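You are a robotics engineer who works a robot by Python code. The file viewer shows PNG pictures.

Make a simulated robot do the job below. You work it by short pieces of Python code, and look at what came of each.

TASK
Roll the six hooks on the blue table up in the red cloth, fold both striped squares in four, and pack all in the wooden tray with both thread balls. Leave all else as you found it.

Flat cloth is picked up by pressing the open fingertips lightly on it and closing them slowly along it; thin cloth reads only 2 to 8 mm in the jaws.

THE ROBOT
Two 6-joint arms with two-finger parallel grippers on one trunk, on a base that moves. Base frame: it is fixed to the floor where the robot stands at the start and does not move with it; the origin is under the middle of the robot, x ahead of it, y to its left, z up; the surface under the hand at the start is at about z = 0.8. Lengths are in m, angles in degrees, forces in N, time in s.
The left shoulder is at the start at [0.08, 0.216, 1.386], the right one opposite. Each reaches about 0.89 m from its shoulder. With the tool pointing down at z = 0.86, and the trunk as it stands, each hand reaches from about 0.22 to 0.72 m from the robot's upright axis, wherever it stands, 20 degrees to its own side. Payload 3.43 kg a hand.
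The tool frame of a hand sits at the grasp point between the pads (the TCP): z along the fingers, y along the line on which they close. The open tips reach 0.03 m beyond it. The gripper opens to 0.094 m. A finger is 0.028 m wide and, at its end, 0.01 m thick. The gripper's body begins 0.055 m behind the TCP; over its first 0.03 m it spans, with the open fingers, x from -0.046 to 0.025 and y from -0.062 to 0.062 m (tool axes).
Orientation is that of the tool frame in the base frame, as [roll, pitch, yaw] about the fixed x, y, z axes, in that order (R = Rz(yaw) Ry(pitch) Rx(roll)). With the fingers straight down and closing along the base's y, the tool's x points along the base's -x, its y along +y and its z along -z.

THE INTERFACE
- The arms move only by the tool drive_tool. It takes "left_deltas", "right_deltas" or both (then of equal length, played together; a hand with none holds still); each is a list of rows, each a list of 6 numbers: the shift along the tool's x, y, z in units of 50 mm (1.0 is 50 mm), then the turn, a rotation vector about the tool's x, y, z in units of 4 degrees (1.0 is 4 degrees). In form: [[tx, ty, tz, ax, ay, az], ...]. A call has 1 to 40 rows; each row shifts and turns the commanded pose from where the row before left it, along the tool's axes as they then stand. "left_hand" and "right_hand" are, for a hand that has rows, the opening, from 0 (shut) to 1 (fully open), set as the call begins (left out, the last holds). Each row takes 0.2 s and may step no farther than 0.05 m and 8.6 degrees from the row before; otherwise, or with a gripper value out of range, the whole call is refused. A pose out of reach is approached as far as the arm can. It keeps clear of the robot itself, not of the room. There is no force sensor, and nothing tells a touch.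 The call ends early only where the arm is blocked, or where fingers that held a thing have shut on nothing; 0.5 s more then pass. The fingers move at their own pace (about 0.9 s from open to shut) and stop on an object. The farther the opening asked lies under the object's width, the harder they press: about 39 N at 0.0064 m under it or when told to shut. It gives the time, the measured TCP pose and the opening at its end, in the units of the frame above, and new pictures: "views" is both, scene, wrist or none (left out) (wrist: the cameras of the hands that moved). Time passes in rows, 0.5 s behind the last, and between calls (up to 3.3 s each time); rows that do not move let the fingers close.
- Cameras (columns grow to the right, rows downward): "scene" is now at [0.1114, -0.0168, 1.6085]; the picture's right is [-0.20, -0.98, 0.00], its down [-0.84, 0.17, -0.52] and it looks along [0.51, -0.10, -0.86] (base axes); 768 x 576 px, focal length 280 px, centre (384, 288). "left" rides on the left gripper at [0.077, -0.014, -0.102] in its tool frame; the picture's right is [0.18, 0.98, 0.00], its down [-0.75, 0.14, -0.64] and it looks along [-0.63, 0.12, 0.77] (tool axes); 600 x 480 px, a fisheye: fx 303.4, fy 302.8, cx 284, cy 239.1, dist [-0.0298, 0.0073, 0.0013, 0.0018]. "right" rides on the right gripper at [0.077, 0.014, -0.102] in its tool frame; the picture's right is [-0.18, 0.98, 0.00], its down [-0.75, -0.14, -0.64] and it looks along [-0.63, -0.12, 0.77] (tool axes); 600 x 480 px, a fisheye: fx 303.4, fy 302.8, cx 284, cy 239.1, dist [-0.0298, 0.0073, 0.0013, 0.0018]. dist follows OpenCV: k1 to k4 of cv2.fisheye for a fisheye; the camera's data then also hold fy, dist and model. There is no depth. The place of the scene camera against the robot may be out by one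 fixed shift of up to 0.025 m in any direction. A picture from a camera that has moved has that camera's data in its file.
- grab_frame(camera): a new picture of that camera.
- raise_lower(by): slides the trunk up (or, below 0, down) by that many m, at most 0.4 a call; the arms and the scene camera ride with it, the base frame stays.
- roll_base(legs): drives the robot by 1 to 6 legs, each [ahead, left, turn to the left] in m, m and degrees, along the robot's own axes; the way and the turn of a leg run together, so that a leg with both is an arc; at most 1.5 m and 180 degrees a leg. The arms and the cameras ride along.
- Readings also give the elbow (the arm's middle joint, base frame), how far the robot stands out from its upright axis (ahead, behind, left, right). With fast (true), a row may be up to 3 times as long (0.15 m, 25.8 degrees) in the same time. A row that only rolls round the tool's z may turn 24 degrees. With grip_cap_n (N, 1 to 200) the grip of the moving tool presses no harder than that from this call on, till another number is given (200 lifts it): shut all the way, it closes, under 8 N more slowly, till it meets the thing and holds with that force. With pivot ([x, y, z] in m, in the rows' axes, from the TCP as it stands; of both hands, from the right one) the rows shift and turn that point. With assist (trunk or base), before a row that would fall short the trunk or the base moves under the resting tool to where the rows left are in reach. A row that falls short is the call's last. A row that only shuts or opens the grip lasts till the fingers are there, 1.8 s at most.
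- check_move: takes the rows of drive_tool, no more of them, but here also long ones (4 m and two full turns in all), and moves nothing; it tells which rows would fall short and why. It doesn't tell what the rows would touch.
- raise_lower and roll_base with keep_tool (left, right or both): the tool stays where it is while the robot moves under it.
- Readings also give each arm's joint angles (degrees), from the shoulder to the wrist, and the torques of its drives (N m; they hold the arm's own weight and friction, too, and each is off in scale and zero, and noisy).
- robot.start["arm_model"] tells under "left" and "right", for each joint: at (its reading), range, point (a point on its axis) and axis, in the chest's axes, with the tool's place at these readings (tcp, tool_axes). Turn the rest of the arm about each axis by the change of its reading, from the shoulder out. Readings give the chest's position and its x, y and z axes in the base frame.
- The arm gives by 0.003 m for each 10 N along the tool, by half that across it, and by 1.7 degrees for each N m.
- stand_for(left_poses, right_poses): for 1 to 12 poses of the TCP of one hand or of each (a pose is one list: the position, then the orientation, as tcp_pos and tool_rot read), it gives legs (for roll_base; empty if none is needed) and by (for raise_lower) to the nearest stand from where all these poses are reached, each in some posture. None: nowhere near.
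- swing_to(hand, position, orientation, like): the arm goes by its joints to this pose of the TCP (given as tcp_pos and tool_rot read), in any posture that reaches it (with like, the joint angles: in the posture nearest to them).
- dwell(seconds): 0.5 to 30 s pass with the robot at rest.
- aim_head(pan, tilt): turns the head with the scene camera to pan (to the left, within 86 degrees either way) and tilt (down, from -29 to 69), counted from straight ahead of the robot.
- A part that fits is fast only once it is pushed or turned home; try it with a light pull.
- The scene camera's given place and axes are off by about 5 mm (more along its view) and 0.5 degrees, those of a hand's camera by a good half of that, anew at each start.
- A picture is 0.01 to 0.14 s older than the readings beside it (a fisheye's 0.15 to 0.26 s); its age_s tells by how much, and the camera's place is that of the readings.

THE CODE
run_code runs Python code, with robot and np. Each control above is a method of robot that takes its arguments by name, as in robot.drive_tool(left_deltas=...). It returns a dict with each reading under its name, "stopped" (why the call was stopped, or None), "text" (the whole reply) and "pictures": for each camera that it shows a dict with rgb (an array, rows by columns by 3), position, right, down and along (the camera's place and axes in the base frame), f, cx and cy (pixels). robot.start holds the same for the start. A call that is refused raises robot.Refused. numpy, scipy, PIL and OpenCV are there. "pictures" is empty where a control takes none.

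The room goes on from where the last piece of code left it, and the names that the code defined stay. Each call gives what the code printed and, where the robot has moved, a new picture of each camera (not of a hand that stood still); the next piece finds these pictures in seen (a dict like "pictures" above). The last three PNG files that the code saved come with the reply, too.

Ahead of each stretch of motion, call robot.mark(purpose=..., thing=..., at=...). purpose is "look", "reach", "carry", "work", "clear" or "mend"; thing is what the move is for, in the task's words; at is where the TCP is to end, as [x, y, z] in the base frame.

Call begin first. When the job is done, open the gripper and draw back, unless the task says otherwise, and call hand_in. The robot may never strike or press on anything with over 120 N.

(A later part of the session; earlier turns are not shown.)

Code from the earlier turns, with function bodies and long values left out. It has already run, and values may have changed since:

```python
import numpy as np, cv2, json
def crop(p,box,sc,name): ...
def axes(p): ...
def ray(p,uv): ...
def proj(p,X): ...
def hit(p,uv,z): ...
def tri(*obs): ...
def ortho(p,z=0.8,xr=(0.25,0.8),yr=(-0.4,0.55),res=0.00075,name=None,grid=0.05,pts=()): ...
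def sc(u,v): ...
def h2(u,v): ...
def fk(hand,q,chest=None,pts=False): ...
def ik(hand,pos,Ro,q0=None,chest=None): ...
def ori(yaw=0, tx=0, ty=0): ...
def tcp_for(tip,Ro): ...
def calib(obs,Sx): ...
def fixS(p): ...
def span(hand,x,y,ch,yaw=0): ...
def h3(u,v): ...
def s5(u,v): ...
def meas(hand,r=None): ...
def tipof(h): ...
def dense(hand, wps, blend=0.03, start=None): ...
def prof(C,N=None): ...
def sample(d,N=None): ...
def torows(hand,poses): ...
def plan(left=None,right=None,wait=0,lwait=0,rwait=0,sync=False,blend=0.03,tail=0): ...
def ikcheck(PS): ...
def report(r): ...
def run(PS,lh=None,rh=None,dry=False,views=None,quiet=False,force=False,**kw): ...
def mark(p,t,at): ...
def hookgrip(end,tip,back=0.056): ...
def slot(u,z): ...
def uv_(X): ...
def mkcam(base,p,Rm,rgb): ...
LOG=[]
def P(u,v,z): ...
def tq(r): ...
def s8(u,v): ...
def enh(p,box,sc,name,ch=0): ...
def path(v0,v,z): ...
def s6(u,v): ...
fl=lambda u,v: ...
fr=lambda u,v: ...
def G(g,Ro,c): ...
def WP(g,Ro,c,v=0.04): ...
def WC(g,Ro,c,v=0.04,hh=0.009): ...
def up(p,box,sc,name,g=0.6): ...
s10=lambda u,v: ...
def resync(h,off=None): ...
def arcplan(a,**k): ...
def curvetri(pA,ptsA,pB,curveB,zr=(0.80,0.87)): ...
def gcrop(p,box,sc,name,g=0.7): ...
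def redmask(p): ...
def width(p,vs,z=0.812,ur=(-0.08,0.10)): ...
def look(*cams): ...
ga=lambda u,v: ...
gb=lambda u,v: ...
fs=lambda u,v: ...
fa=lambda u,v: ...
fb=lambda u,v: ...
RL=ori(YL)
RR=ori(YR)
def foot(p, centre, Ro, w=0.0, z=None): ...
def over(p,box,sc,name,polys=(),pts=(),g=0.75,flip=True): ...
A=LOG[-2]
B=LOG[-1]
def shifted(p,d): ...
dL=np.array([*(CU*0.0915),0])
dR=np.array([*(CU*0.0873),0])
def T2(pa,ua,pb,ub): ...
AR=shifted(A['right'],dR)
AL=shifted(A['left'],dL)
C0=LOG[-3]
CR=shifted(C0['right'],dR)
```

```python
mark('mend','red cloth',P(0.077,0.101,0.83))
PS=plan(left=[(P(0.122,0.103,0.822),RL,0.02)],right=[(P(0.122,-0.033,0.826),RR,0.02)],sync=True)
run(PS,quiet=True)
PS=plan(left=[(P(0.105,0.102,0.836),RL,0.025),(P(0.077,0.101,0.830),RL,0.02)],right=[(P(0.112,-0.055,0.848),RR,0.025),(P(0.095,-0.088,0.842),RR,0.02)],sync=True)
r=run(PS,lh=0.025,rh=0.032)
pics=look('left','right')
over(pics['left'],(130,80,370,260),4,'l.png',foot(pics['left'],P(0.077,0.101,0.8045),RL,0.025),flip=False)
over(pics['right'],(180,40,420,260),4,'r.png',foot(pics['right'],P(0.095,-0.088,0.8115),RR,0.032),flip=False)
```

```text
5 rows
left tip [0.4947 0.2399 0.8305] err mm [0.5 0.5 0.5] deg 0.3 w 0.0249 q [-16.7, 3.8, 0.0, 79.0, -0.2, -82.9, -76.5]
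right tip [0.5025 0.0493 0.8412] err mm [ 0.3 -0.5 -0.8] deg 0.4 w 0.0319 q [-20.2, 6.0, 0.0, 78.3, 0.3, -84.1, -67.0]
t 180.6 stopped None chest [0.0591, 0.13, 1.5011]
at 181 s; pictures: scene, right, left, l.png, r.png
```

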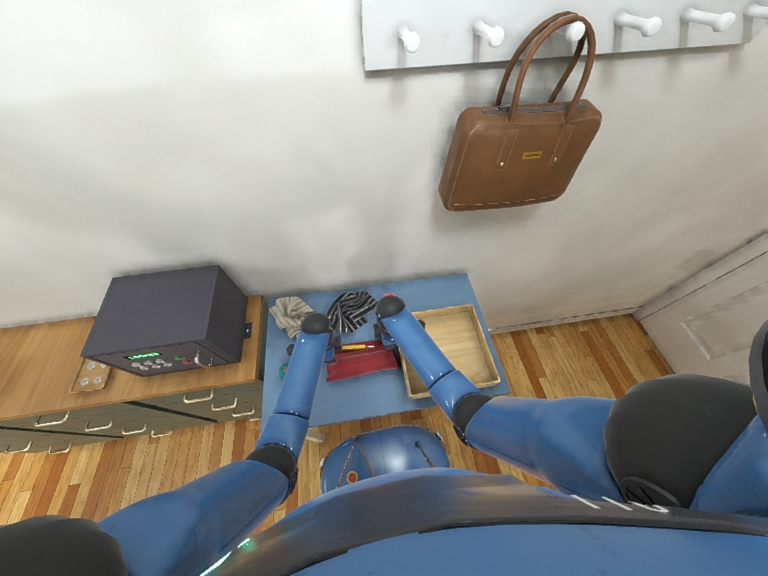

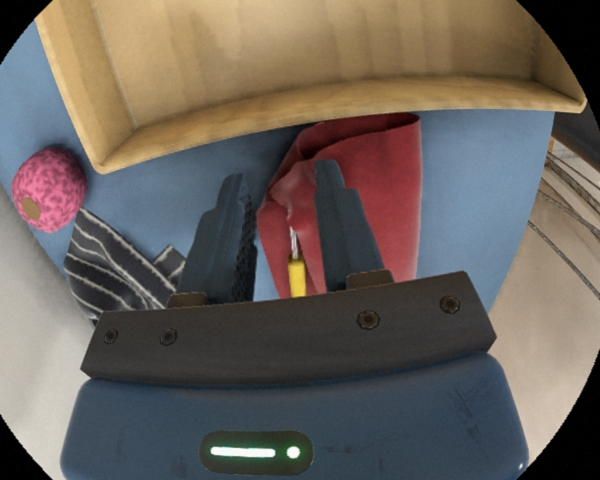

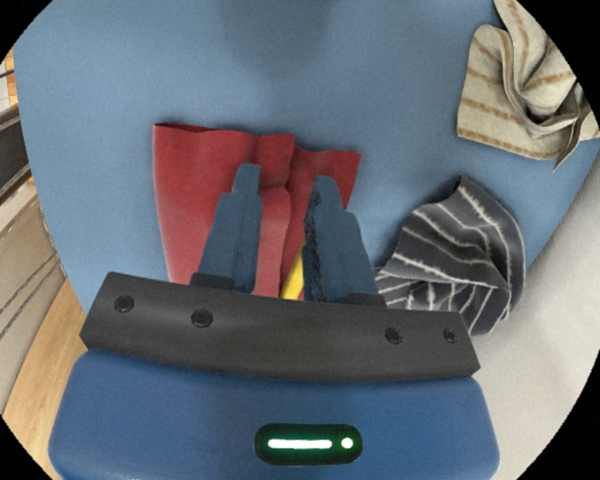

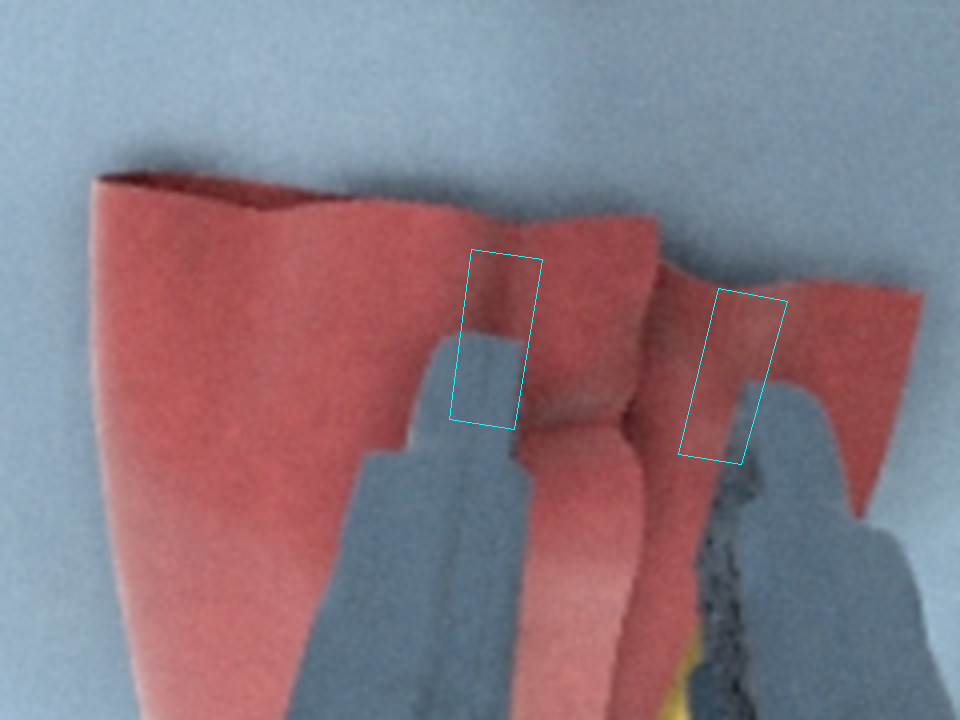

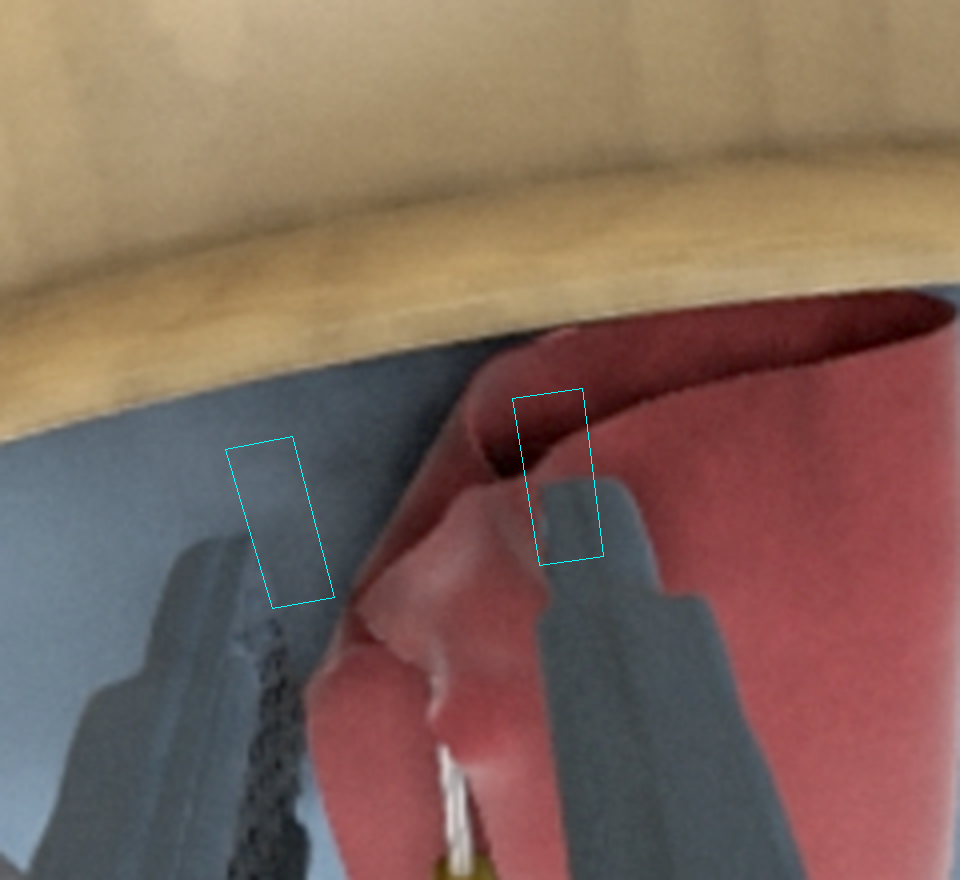

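```python
D=LOG[-1]
f=lambda x,y:(180+x/4,40+y/4)
print('corner',T2(D['right'],f(355,608),B['right'],(304.9,103.7)))
print('kink',T2(D['right'],f(480,486),B['right'],(260+(890-520)/4.3,10+226/4.3)))
print('ridge',T2(D['right'],f(430,715),B['right'],(324.4,164)))
print('lowfold r',T2(D['right'],f(472,395),B['right'],(260+(880-520)/4.3,10+105/4.3)))
print('cross',T2(D['right'],f(515,478),B['right'],(260+(920-520)/4.3,10+218/4.3)))
for X,e in curvetri(B['right'],[(362,56),(375,49),(390,44),(420,39),(450,35),(480,31)],D['right'],[f(520,478),f(570,435),f(650,400),f(750,372),f(850,352),f(950,325)]): print('side',uv_(X),round(e,1))
g=lambda x,y:(130+x/4,80+y/4)
print('Lcorner',T2(D['left'],g(657,217),B['left'],(206.3,146.7)))
print('Lridge',T2(D['left'],g(622,425),B['left'],(200,208.4)))
print('Lfarcorner',T2(D['left'],g(922,295),B['left'],(289,162)))
print('Lnear',T2(D['left'],g(93,180),B['left'],(62.5,146)))
print('Lvalley',T2(D['left'],g(505,222),B['left'],(150+(600-520)/4.3,120+130/4.3)))
print('Llowdip',T2(D['left'],g(735,293),B['left'],(150+(865-520)/4.3,120+205/4.3)))
```

```text
corner (array([ 0.1048, -0.0822,  0.83  ]), array([0.3, 0.3]))
kink (array([ 0.0861, -0.0933,  0.8196]), array([0.7, 0.7]))
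ridge (array([ 0.1002, -0.0479,  0.8107]), array([0.5, 0.5]))
lowfold r (array([ 0.0848, -0.1044,  0.8133]), array([0.2, 0.2]))
cross (array([ 0.082 , -0.0929,  0.8167]), array([1.7, 1.7]))
side [ 0.0811 -0.096   0.8235] 3.5
side [ 0.0777 -0.099   0.8295] 0.0
side [ 0.0695 -0.0999  0.8215] 0.1
side [ 0.0551 -0.1016  0.817 ] 0.1
side [ 0.0415 -0.104   0.8175] 0.1
side [ 0.0284 -0.1071  0.8205] 0.1
Lcorner (array([0.0796, 0.1213, 0.7977]), array([0.5, 0.5]))
Lridge (array([0.0801, 0.0918, 0.8082]), array([0.7, 0.7]))
Lfarcorner (array([0.1214, 0.1175, 0.7953]), array([0.5, 0.5]))
Lnear (array([0.0002, 0.1208, 0.809 ]), array([0.5, 0.5]))
Lvalley (array([0.0583, 0.1148, 0.7928]), array([0.6, 0.6]))
Llowdip (array([0.0929, 0.1126, 0.8   ]), array([0.4, 0.4]))
at 181 s; pictures: none, as the robot has not moved
```

```python
mark('mend','red cloth',P(0.078,0.100,0.8035))
PS=plan(left=[(P(0.0735,0.100,0.815),RL,0.015),(P(0.0735,0.100,0.8028),RL,0.007)],right=[(P(0.094,-0.083,0.828),RR,0.015),(P(0.094,-0.083,0.8155),RR,0.007)],sync=True,blend=0.004)
run(PS)
PS=plan(left=[(P(0.078,0.100,0.8028),RL,0.0025)],right=[(P(0.093,-0.083,0.8155),RR,0.002)],wait=1,sync=True,tail=2)
r=run(PS,lh=0,rh=0,grip_cap_n=15)
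pics=look('left','right')
over(pics['left'],(130,80,370,260),4,'l.png',flip=False)
over(pics['right'],(180,40,420,260),4,'r.png',flip=False)
```

```text
4 rows
left tip [0.4911 0.2393 0.8032] err mm [0.4 0.7 0.4] deg 0.3 w 0.0249 q [-16.9, 4.6, 0.0, 73.0, -0.2, -77.7, -76.2]
right tip [0.5027 0.0542 0.8145] err mm [ 1.2 -0.6 -1. ] deg 0.3 w 0.0319 q [-20.8, 7.5, 0.0, 71.4, 0.3, -78.8, -66.4]
t 181.8 stopped None chest [0.0594, 0.1301, 1.5011]
6 rows
left tip [0.4952 0.2386 0.8034] err mm [-0.2  0.4  0.6] deg 0.3 w 0.0017 q [-16.9, 5.0, 0.0, 72.5, -0.2, -77.2, -76.0]
right tip [0.5015 0.0546 0.8149] err mm [ 1.  -0.3 -0.6] deg 0.3 w 0.0017 q [-21.0, 7.4, 0.0, 71.7, 0.3, -79.0, -66.2]
t 184.8 stopped None chest [0.0593, 0.1301, 1.5011]
at 185 s; pictures: scene, right, left, l.png, r.png
```

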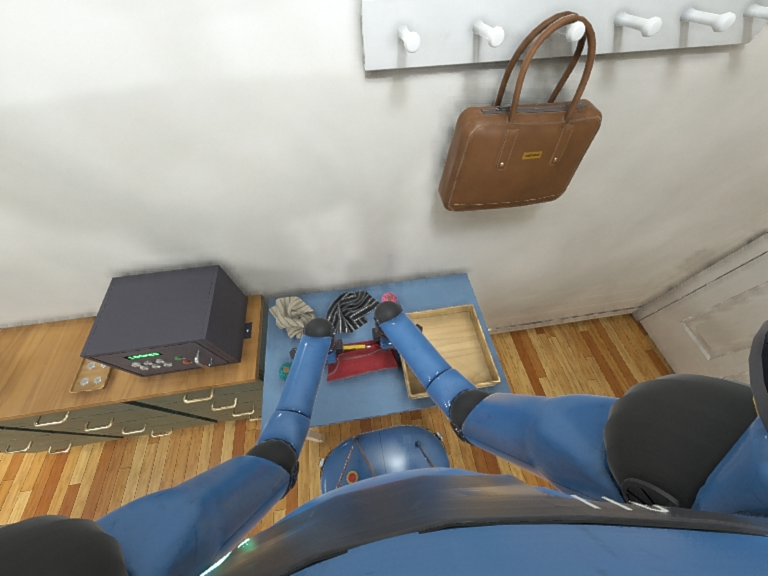

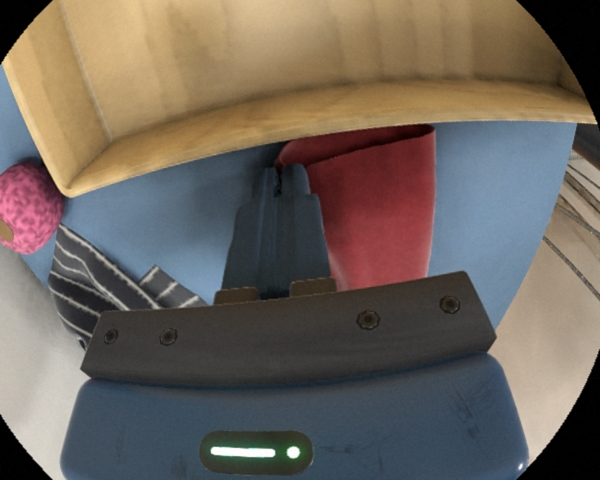

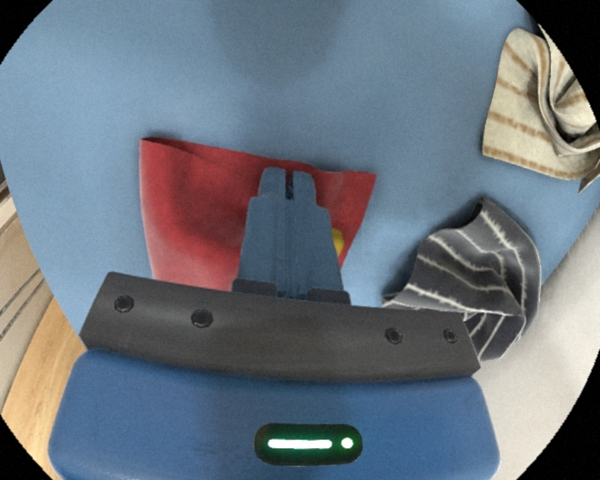

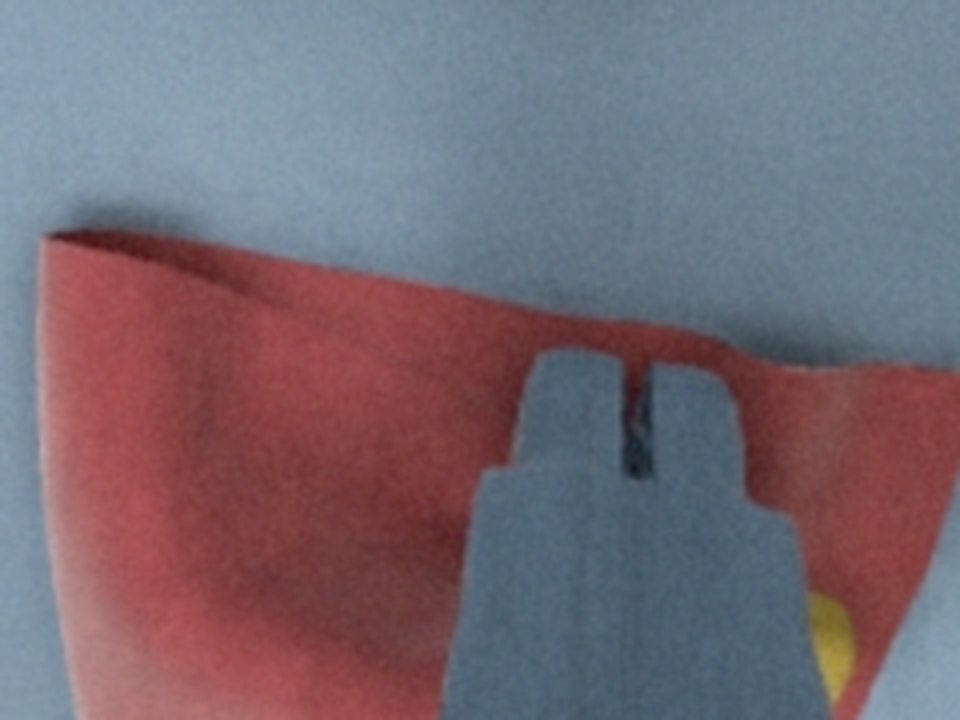

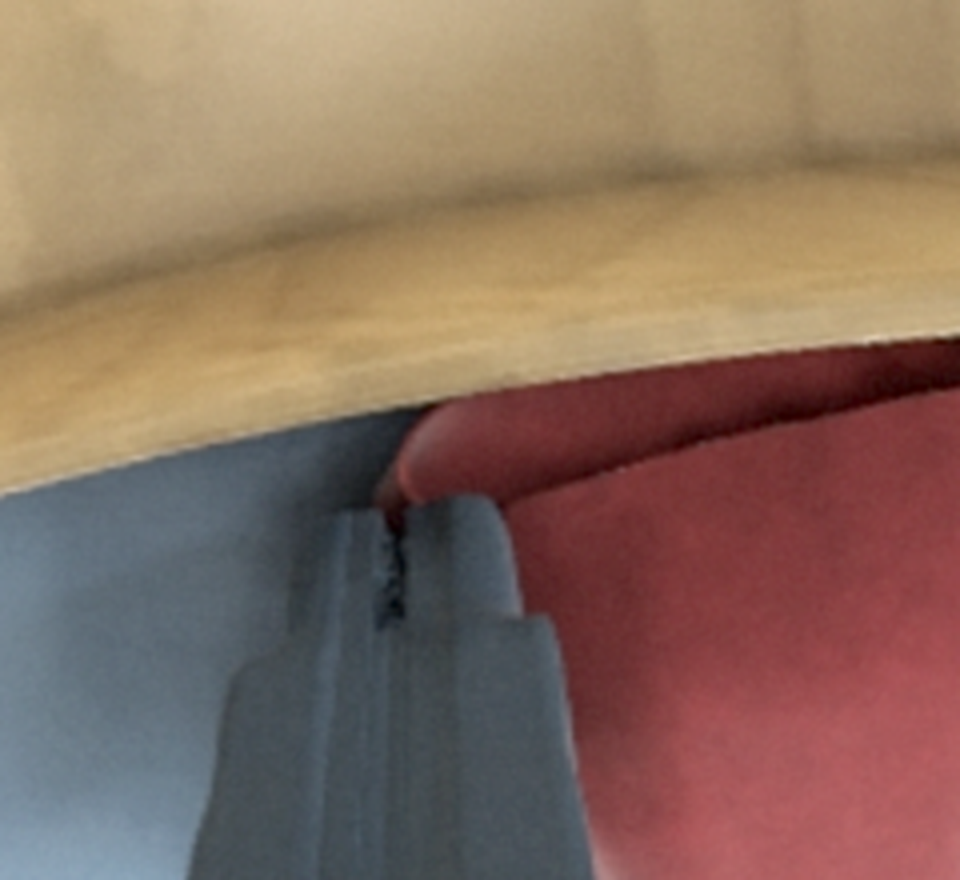

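```python
mark('mend','red cloth',P(0.055,0.100,0.868))
PS=plan(left=[(P(0.076,0.100,0.840),RL,0.015),(P(0.055,0.100,0.868),RL,0.015)],right=[(P(0.090,-0.083,0.846),RR,0.015),(P(0.066,-0.083,0.872),RR,0.015)],sync=True)
r=run(PS)
pics=look('left','right')
over(pics['left'],(130,80,430,300),3.2,'l.png',flip=False)
over(pics['right'],(150,80,450,300),3.2,'r.png',flip=False)
```

```text
6 rows
left tip [0.4724 0.2402 0.8683] err mm [-0.   0.8  0.3] deg 0.3 w 0.0017 q [-17.7, -1.0, 0.0, 91.5, -0.2, -90.1, -75.1]
right tip [0.4738 0.0558 0.8711] err mm [ 0.3 -0.5 -0.9] deg 0.3 w 0.0017 q [-22.7, 1.2, 0.0, 89.4, 0.3, -90.6, -64.4]
t 186.5 stopped None chest [0.0595, 0.13, 1.5011]
at 186 s; pictures: scene, right, left, l.png, r.png
```

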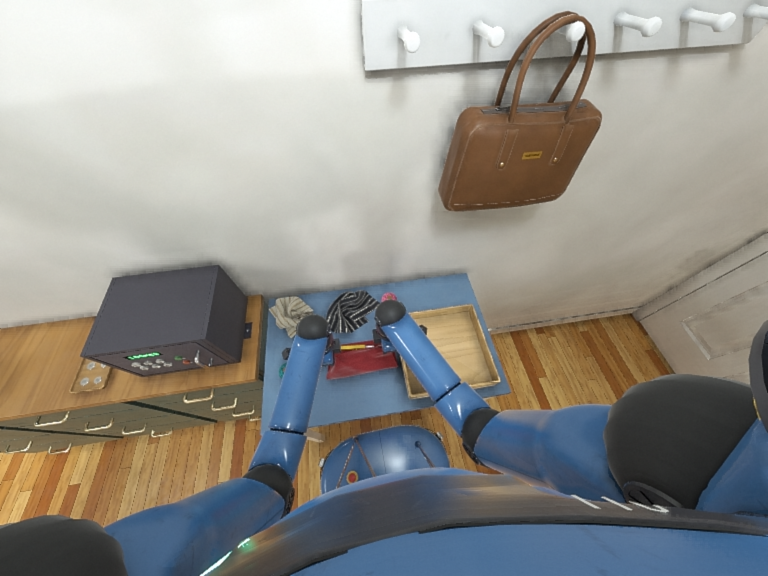

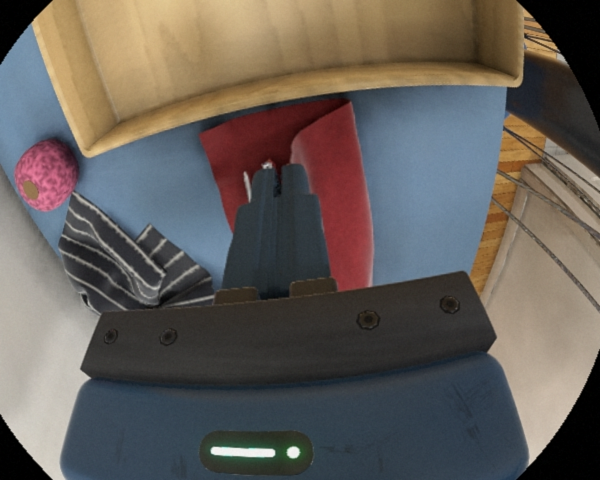

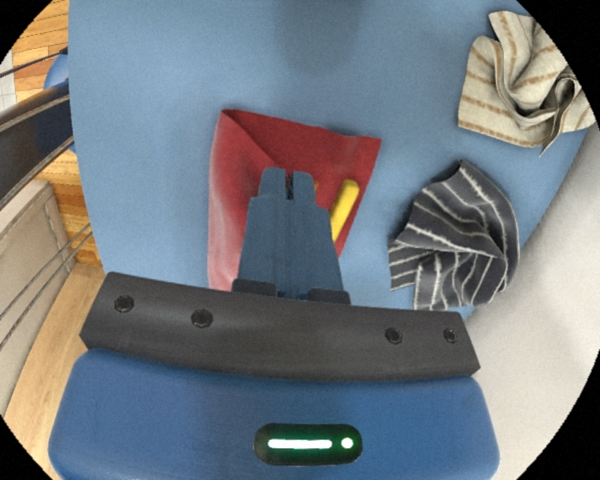

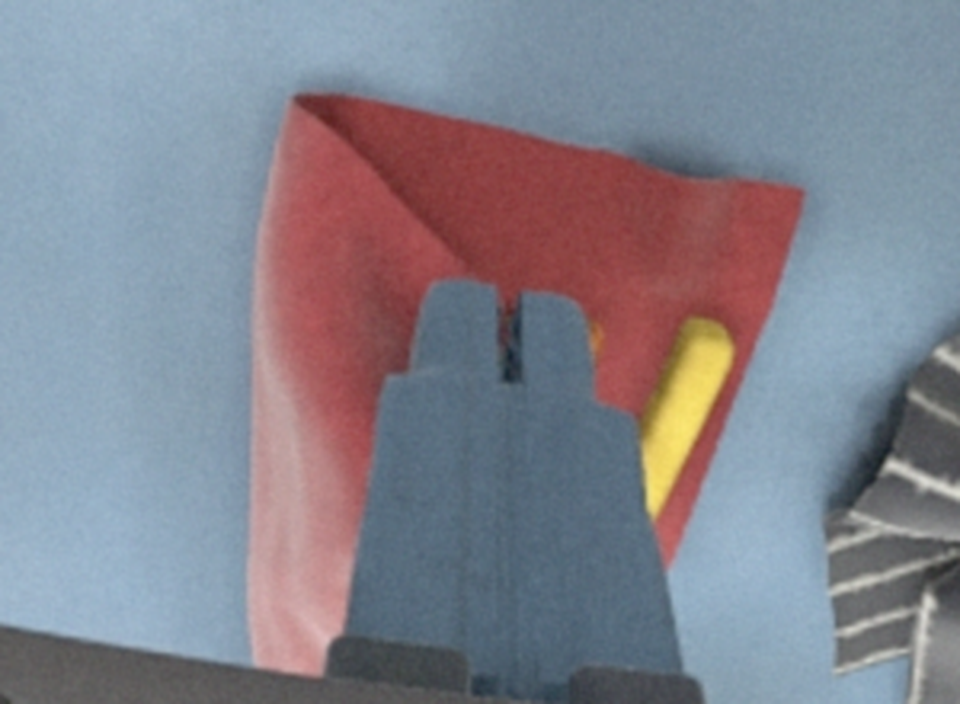

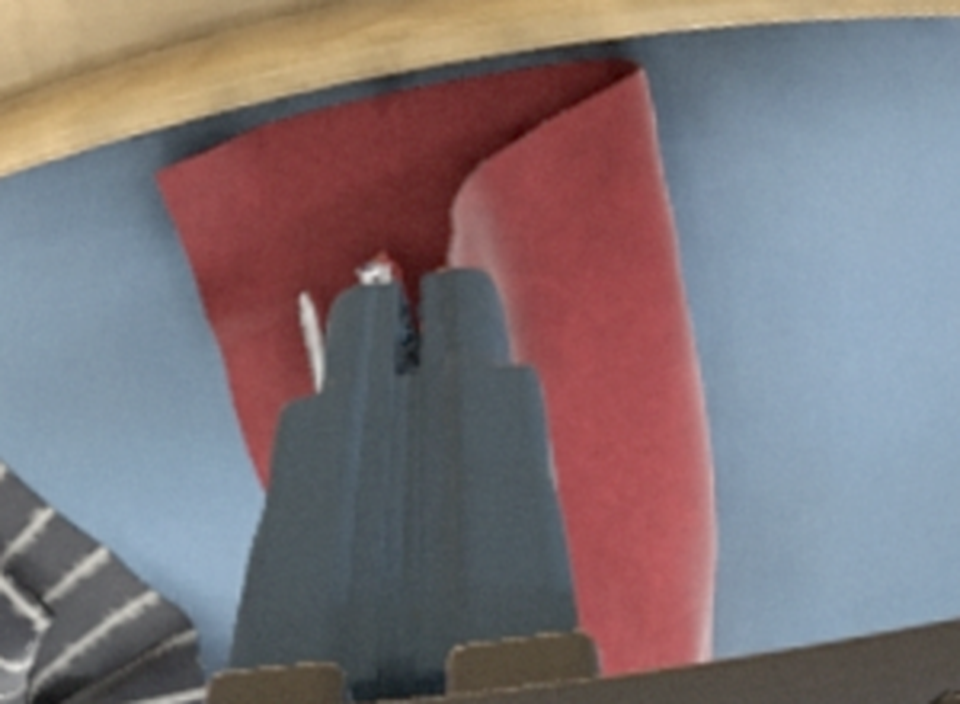

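```python
mark('mend','red cloth',P(-0.08,0.100,0.806))
PS=plan(left=[(P(0.015,0.100,0.882),RL,0.02),(P(-0.035,0.100,0.868),RL,0.02),(P(-0.068,0.101,0.835),RL,0.018),(P(-0.082,0.102,0.806),RL,0.012)],
        right=[(P(0.025,-0.083,0.885),RR,0.02),(P(-0.028,-0.084,0.870),RR,0.02),(P(-0.062,-0.085,0.836),RR,0.018),(P(-0.077,-0.086,0.807),RR,0.012)],sync=True)
r=run(PS)
pics=look('scene','left','right')
over(pics['left'],(200,80,560,330),2.8,'l.png',flip=False)
over(pics['right'],(30,80,390,330),2.8,'r.png',flip=False)
ortho(fixS(pics['scene']),0.81,(0.28,0.62),(-0.02,0.32),0.0004,'s.png');
```

```text
12 rows
left tip [0.336  0.2496 0.8067] err mm [0.3 0.9 0.7] deg 0.3 w 0.0017 q [-26.3, -19.2, 0.0, 96.7, -0.2, -77.2, -66.5]
right tip [0.3304 0.06   0.806 ] err mm [-0.1 -0.9 -1. ] deg 0.3 w 0.0017 q [-37.0, -15.9, 0.0, 94.0, 0.3, -78.0, -50.2]
t 189.3 stopped None chest [0.0593, 0.1301, 1.5011]
at 189 s; pictures: scene, right, left, l.png, r.png, s.png
```

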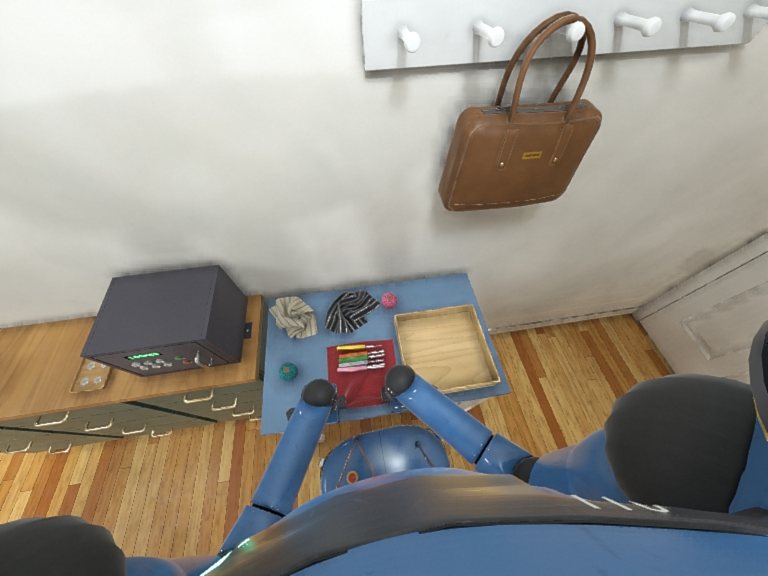

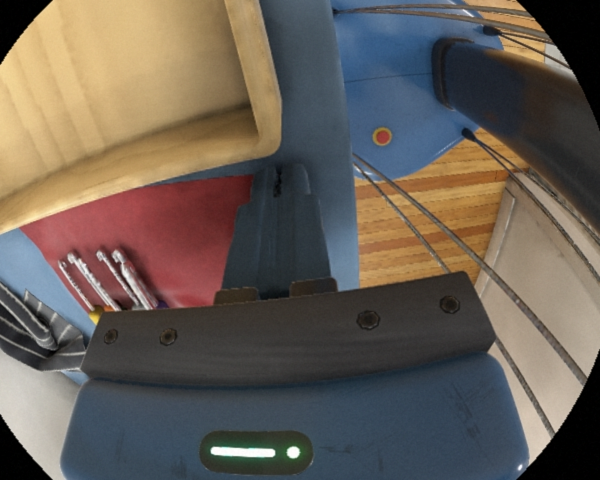

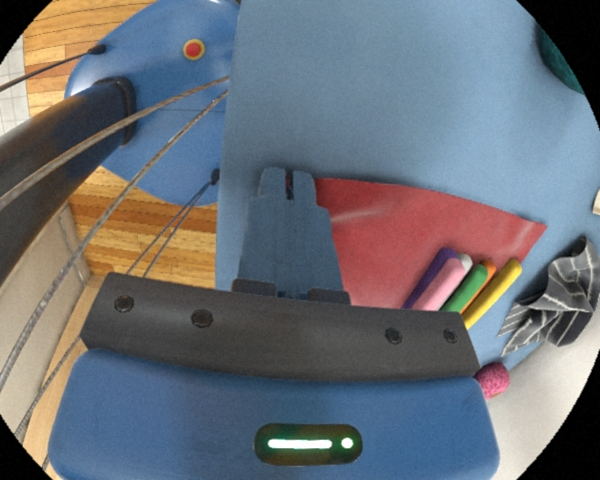

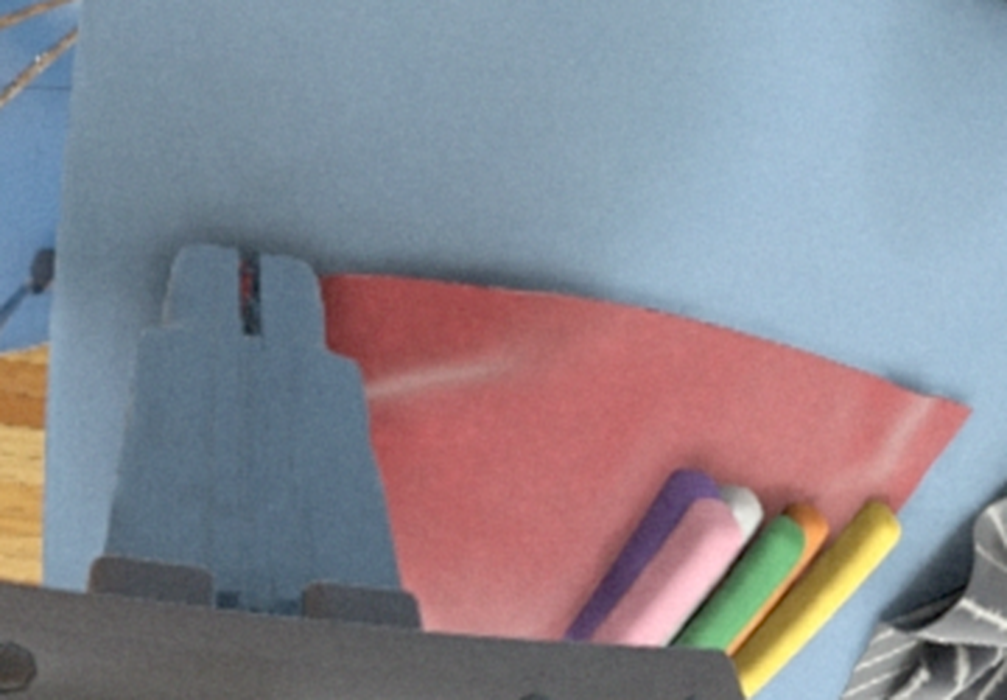

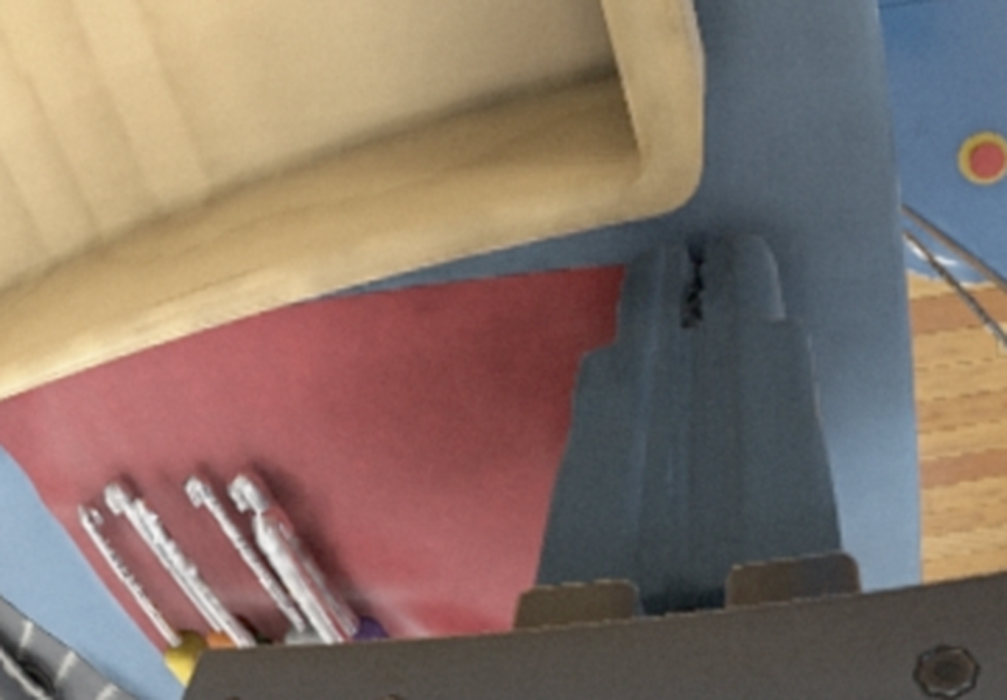

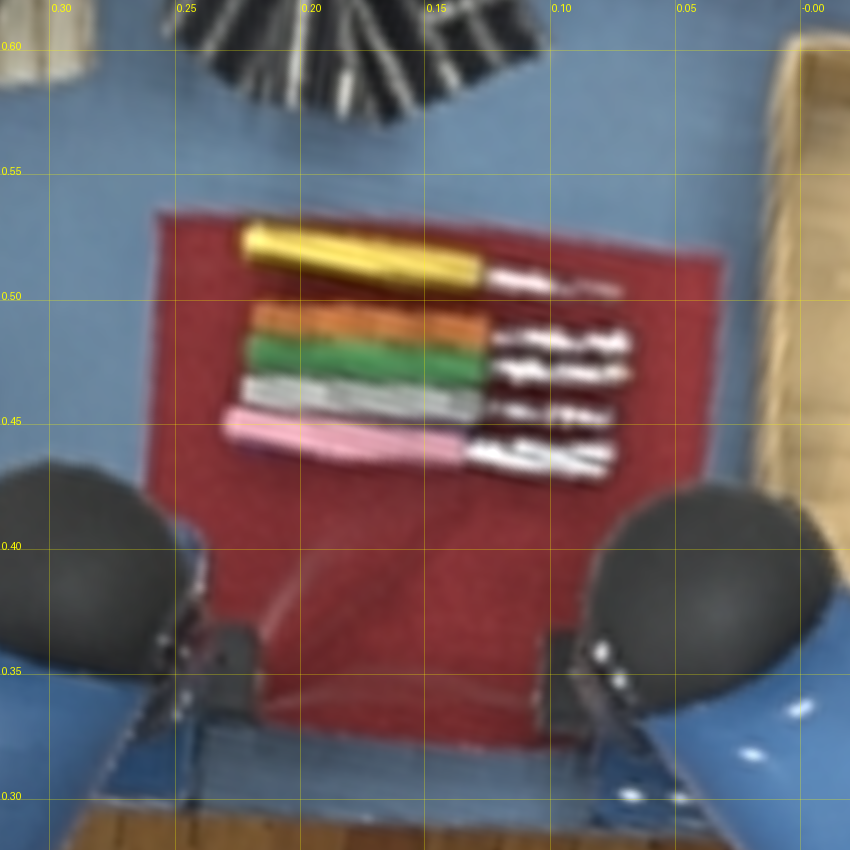

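```python
E=LOG[-1];ES=fixS(E['scene'])
crop(E['left'],(425,235,535,310),9,'l.png')
crop(E['scene'],(328,338,398,380),14,'s.png')
crop(E['right'],(45,235,185,325),7,'r.png')
```

```text
at 189 s; pictures: l.png, s.png, r.png
```

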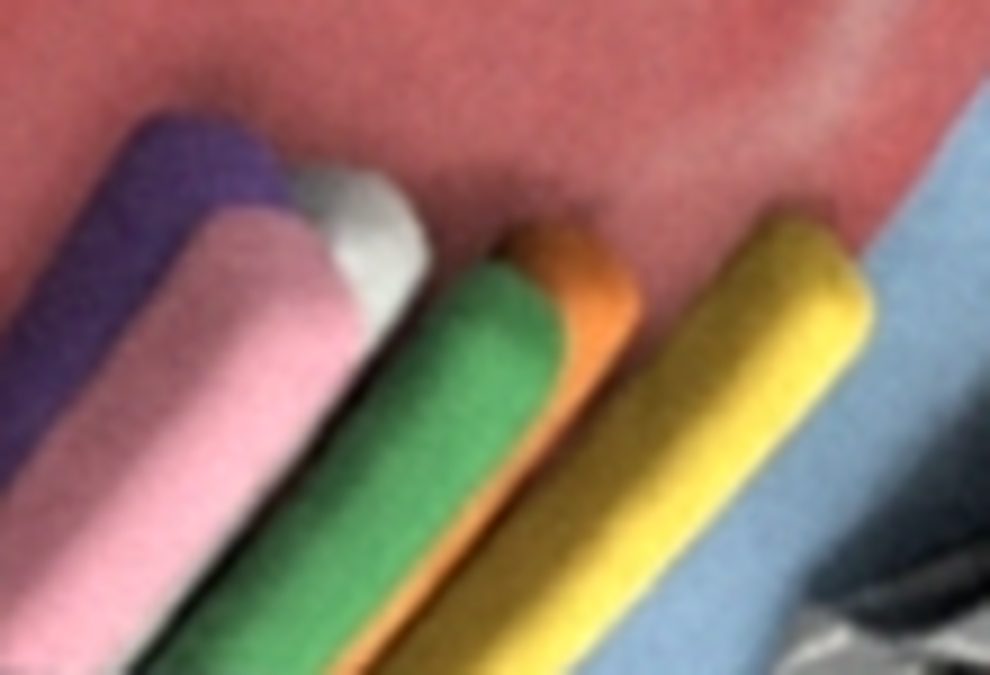

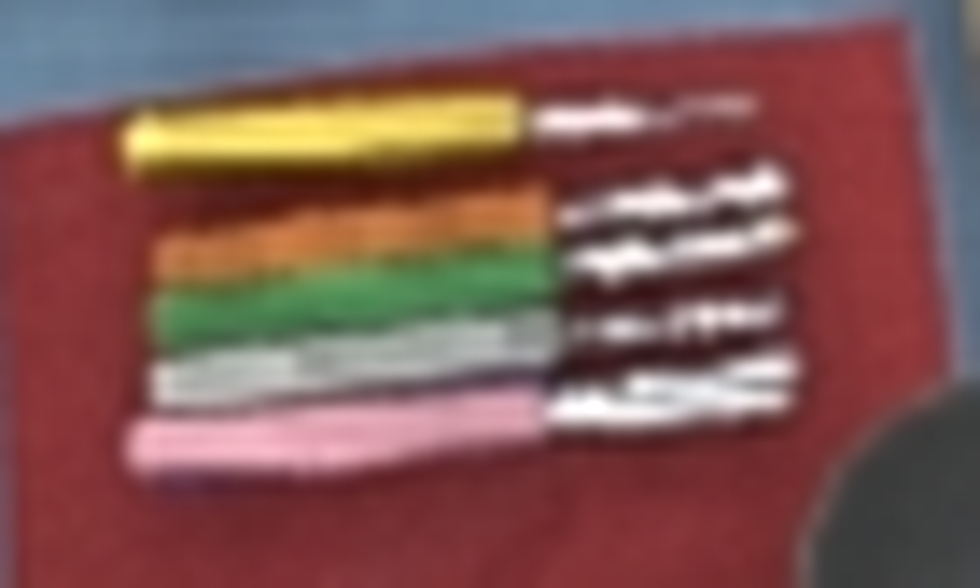

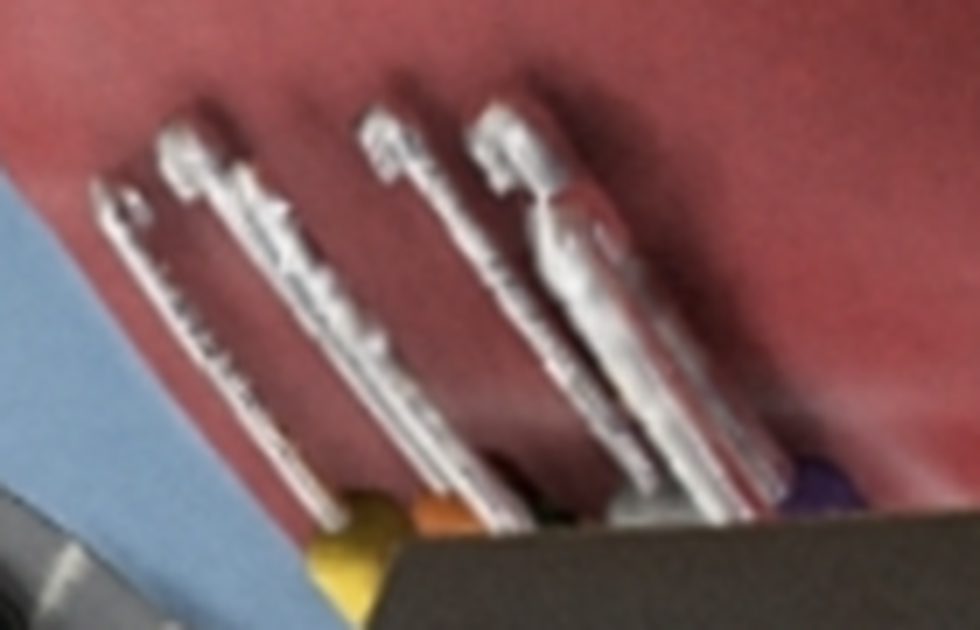

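```python
fs=lambda x,y:(328+x/14,338+y/14);fl=lambda x,y:(425+x/9,235+y/9);fr=lambda x,y:(45+x/7,235+y/7)
ends={'yellow':((130,143),(815,265)),'orange':((155,258),(578,270)),'green':((152,320),(510,310)),'white':((152,385),(365,218)),'pink':((130,447),(290,270))}
for k,(s,l) in ends.items(): print(k,'end',T2(ES,fs(*s),E['left'],fl(*l)))
tips={'yellow':((755,103),(103,180)),'orange':((788,183),(178,130)),'green':((797,230),(240,170)),'white':((782,312),(378,112)),'purple':((797,368),(497,112)),'pink':((792,398),(550,215))}
for k,(s,l) in tips.items(): print(k,'tip',T2(ES,fs(*s),E['right'],fr(*l)))
print('purple end',uv_(hit(E['left'],np.array(fl(215,170))-.5,0.808)))
print('far corners',uv_(hit(E['left'],(546,225),0.802)),uv_(hit(E['right'],(21,229),0.802)))
```

```text
yellow end (array([0.107 , 0.0839, 0.8108]), array([1., 1.]))
orange end (array([0.0773, 0.0795, 0.8107]), array([1.5, 1.5]))
green end (array([0.0605, 0.0809, 0.8192]), array([0.5, 0.5]))
white end (array([0.047 , 0.0826, 0.8127]), array([0.8, 0.8]))
pink end (array([0.0296, 0.0869, 0.8251]), array([1., 1.]))
yellow tip (array([ 0.0964, -0.0676,  0.8101]), array([1.9, 1.9]))
orange tip (array([ 0.0754, -0.0731,  0.812 ]), array([2.8, 2.8]))
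green tip (array([ 0.0611, -0.0728,  0.8193]), array([2.4, 2.4]))
white tip (array([ 0.047 , -0.0684,  0.8098]), array([4.8, 4.8]))
purple tip (array([ 0.0318, -0.0685,  0.8119]), array([3.3, 3.3]))
pink tip (array([ 0.0218, -0.0656,  0.8235]), array([3.1, 3.1]))
purple end [0.0338 0.0808 0.808 ]
far corners [0.1252 0.1199 0.802 ] [ 0.1317 -0.1001  0.802 ]
at 189 s; pictures: none, as the robot has not moved
```

```python
mark('clear','red cloth',P(-0.082,0.102,0.83))
PS=plan(left=[(P(-0.083,0.102,0.835),RL,0.015)],right=[(P(-0.078,-0.086,0.835),RR,0.015)],wait=2,sync=True)
run(PS,lh=0.021,rh=0.018,quiet=True)
mark('reach','yellow hook',P(0.105,0.048,0.84))
PS=plan(left=[(P(-0.05,0.095,0.858),RL,0.04),(P(0.06,0.06,0.858),RL,0.04),(P(0.105,0.048,0.842),RL,0.03)],right=[(P(-0.045,-0.086,0.858),RR,0.04),(P(0.06,-0.086,0.858),RR,0.04),(P(0.116,-0.086,0.848),RR,0.03)],sync=True)
r=run(PS)
pics=look('scene','left','right')
over(pics['left'],(100,80,400,310),3.3,'l.png',foot(pics['left'],P(0.105,0.048,0.807),RL,0.021),flip=False)
over(pics['right'],(200,80,500,310),3.3,'r.png',flip=False)
```

```text
7 rows
left tip [0.5193 0.186  0.8426] err mm [-0.2  1.1  0.6] deg 0.2 w 0.0207 q [-22.9, 10.3, 0.0, 73.0, -0.2, -83.3, -70.0]
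right tip [0.5232 0.0502 0.8471] err mm [-0.1 -0.5 -0.9] deg 0.3 w 0.0179 q [-19.2, 9.3, 0.0, 75.2, 0.4, -84.4, -67.9]
t 193.1 stopped None chest [0.0586, 0.1301, 1.5011]
at 193 s; pictures: scene, right, left, l.png, r.png
```

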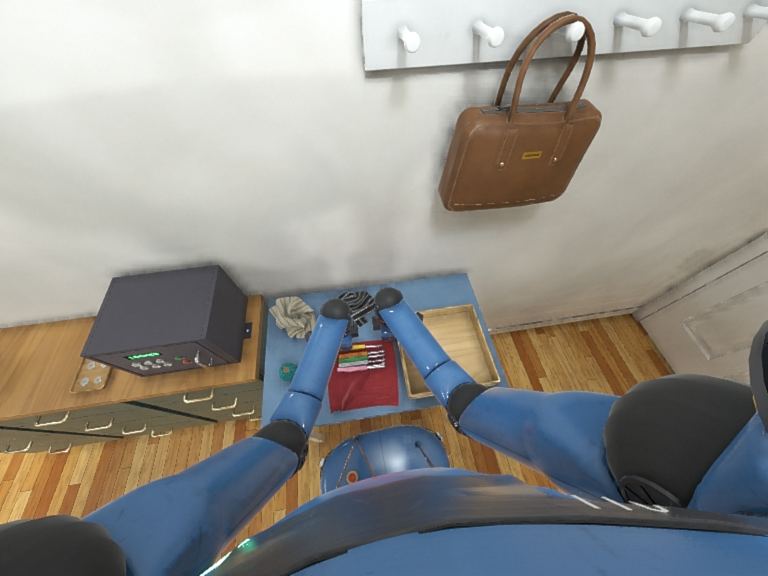

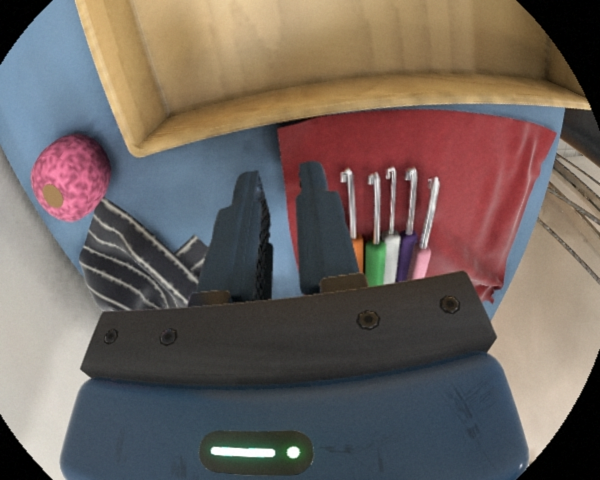

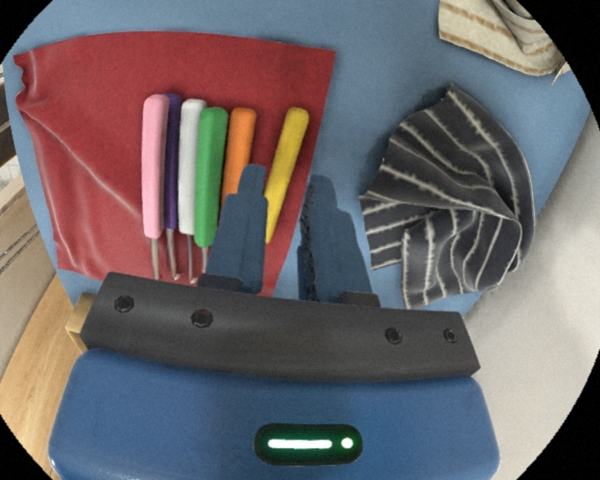

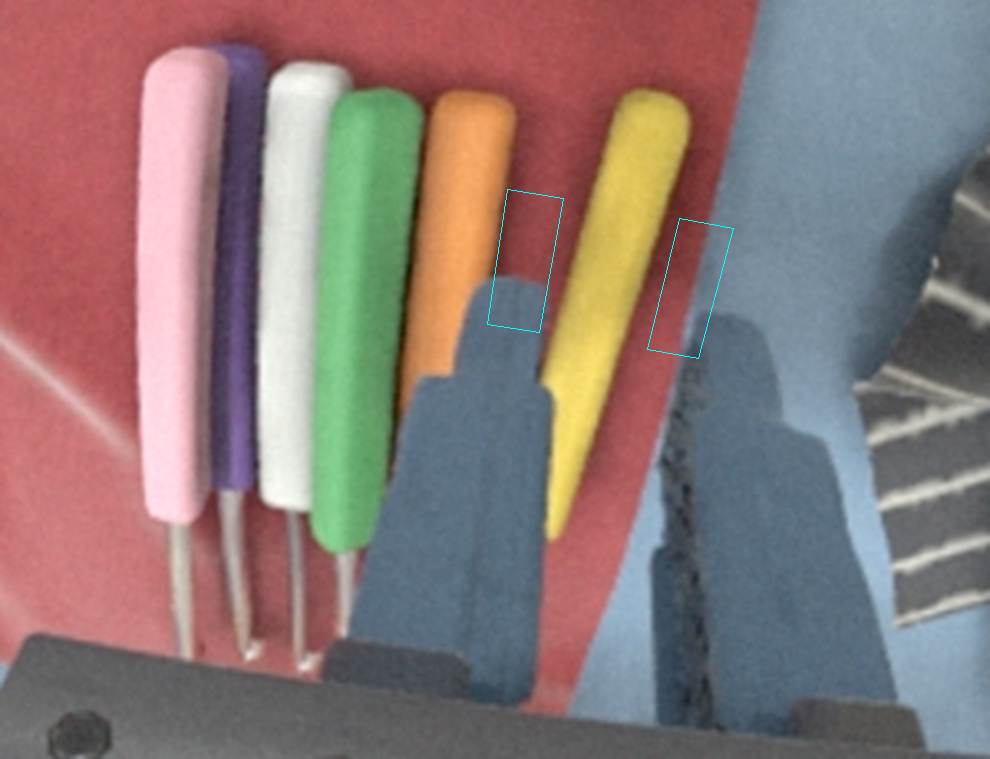

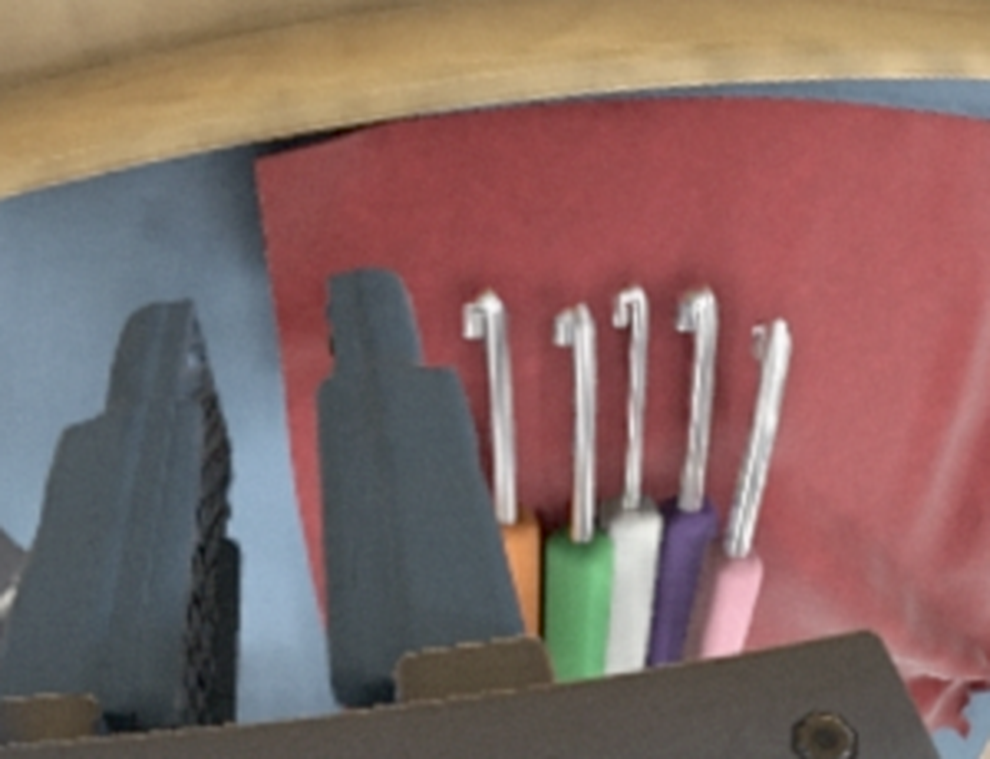

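```python
F=LOG[-1]
gl=lambda x,y:(100+x/3.3,80+y/3.3);gr=lambda x,y:(200+x/3.3,80+y/3.3)
e2={'yellow':(652,112),'orange':(475,112),'green':(377,112),'white':(310,82),'pink':(186,72)}
for k,q in e2.items(): print(k,'end',T2(F['left'],gl(*q),E['left'],fl(*ends[k][1])))
n2={'green':((345,550),(583,538)),'white':((292,508),(632,508)),'purple':((232,490),(692,510)),'pink':((180,522),(738,553))}
for k,(a,b) in n2.items(): print(k,'neck',T2(F['left'],gl(*a),F['right'],gr(*b)))
print('orange neck',uv_(hit(F['right'],np.array(gr(507,520))-.5,0.808)))
for q in[(652,112),(620,240),(590,380)]: print('yellow',uv_(hit(F['left'],np.array(gl(*q))-.5,0.811)))
print('far edge L',[uv_(hit(F['left'],q,0.802)) for q in[(335,51),(322,110),(305,185),(290,250)]])
print('far edge R',[uv_(hit(F['right'],q,0.802)) for q in[(277,128),(281,160),(286,200),(292,240)]])
print('far corner R',T2(F['right'],gr(255,160),E['right'],(21.5,229.5)))
print('near L',[uv_(hit(F['left'],q,0.803)) for q in[(14,57),(17,97),(35,150),(48,220),(58,268)]],'near R',[uv_(hit(F['right'],q,0.803)) for q in[(556,132),(540,170),(520,220),(503,285)]])
```

```text
yellow end (array([0.1063, 0.0825, 0.8106]), array([0.6, 0.6]))
orange end (array([0.0772, 0.0772, 0.8097]), array([0.7, 0.7]))
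green end (array([0.0621, 0.0781, 0.8177]), array([1.2, 1.2]))
white end (array([0.0485, 0.0797, 0.8107]), array([0.8, 0.8]))
pink end (array([0.0306, 0.0838, 0.8233]), array([1., 1.]))
green neck (array([ 0.0611, -0.0164,  0.8203]), array([0.1, 0.1]))
white neck (array([ 0.0472, -0.0149,  0.8112]), array([0., 0.]))
purple neck (array([ 0.0329, -0.0121,  0.8116]), array([0.6, 0.6]))
pink neck (array([ 0.0259, -0.0104,  0.8262]), array([0.4, 0.4]))
orange neck [ 0.0762 -0.0139  0.808 ]
yellow [0.1061 0.082  0.811 ]
yellow [0.1055 0.0574 0.811 ]
yellow [0.1055 0.0276 0.811 ]
far edge L [array([0.1197, 0.1213, 0.802 ]), array([0.1207, 0.0847, 0.802 ]), array([0.1221, 0.0328, 0.802 ]), array([ 0.1238, -0.0248,  0.802 ])]
far edge R [array([ 0.1166, -0.1044,  0.802 ]), array([ 0.1183, -0.0823,  0.802 ]), array([ 0.1206, -0.0513,  0.802 ]), array([ 0.1226, -0.0144,  0.802 ])]
far corner R (array([ 0.1158, -0.1061,  0.8113]), array([1.4, 1.4]))
near L [array([-0.0986,  0.1138,  0.803 ]), array([-0.0993,  0.0828,  0.803 ]), array([-0.0877,  0.0385,  0.803 ]), array([-0.0942, -0.031 ,  0.803 ]), array([-0.106 , -0.0956,  0.803 ])] near R [array([-0.109, -0.089,  0.803]), array([-0.0988, -0.0531,  0.803 ]), array([-0.0912, -0.    ,  0.803 ]), array([-0.1059,  0.0968,  0.803 ])]
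at 193 s; pictures: none, as the robot has not moved
```

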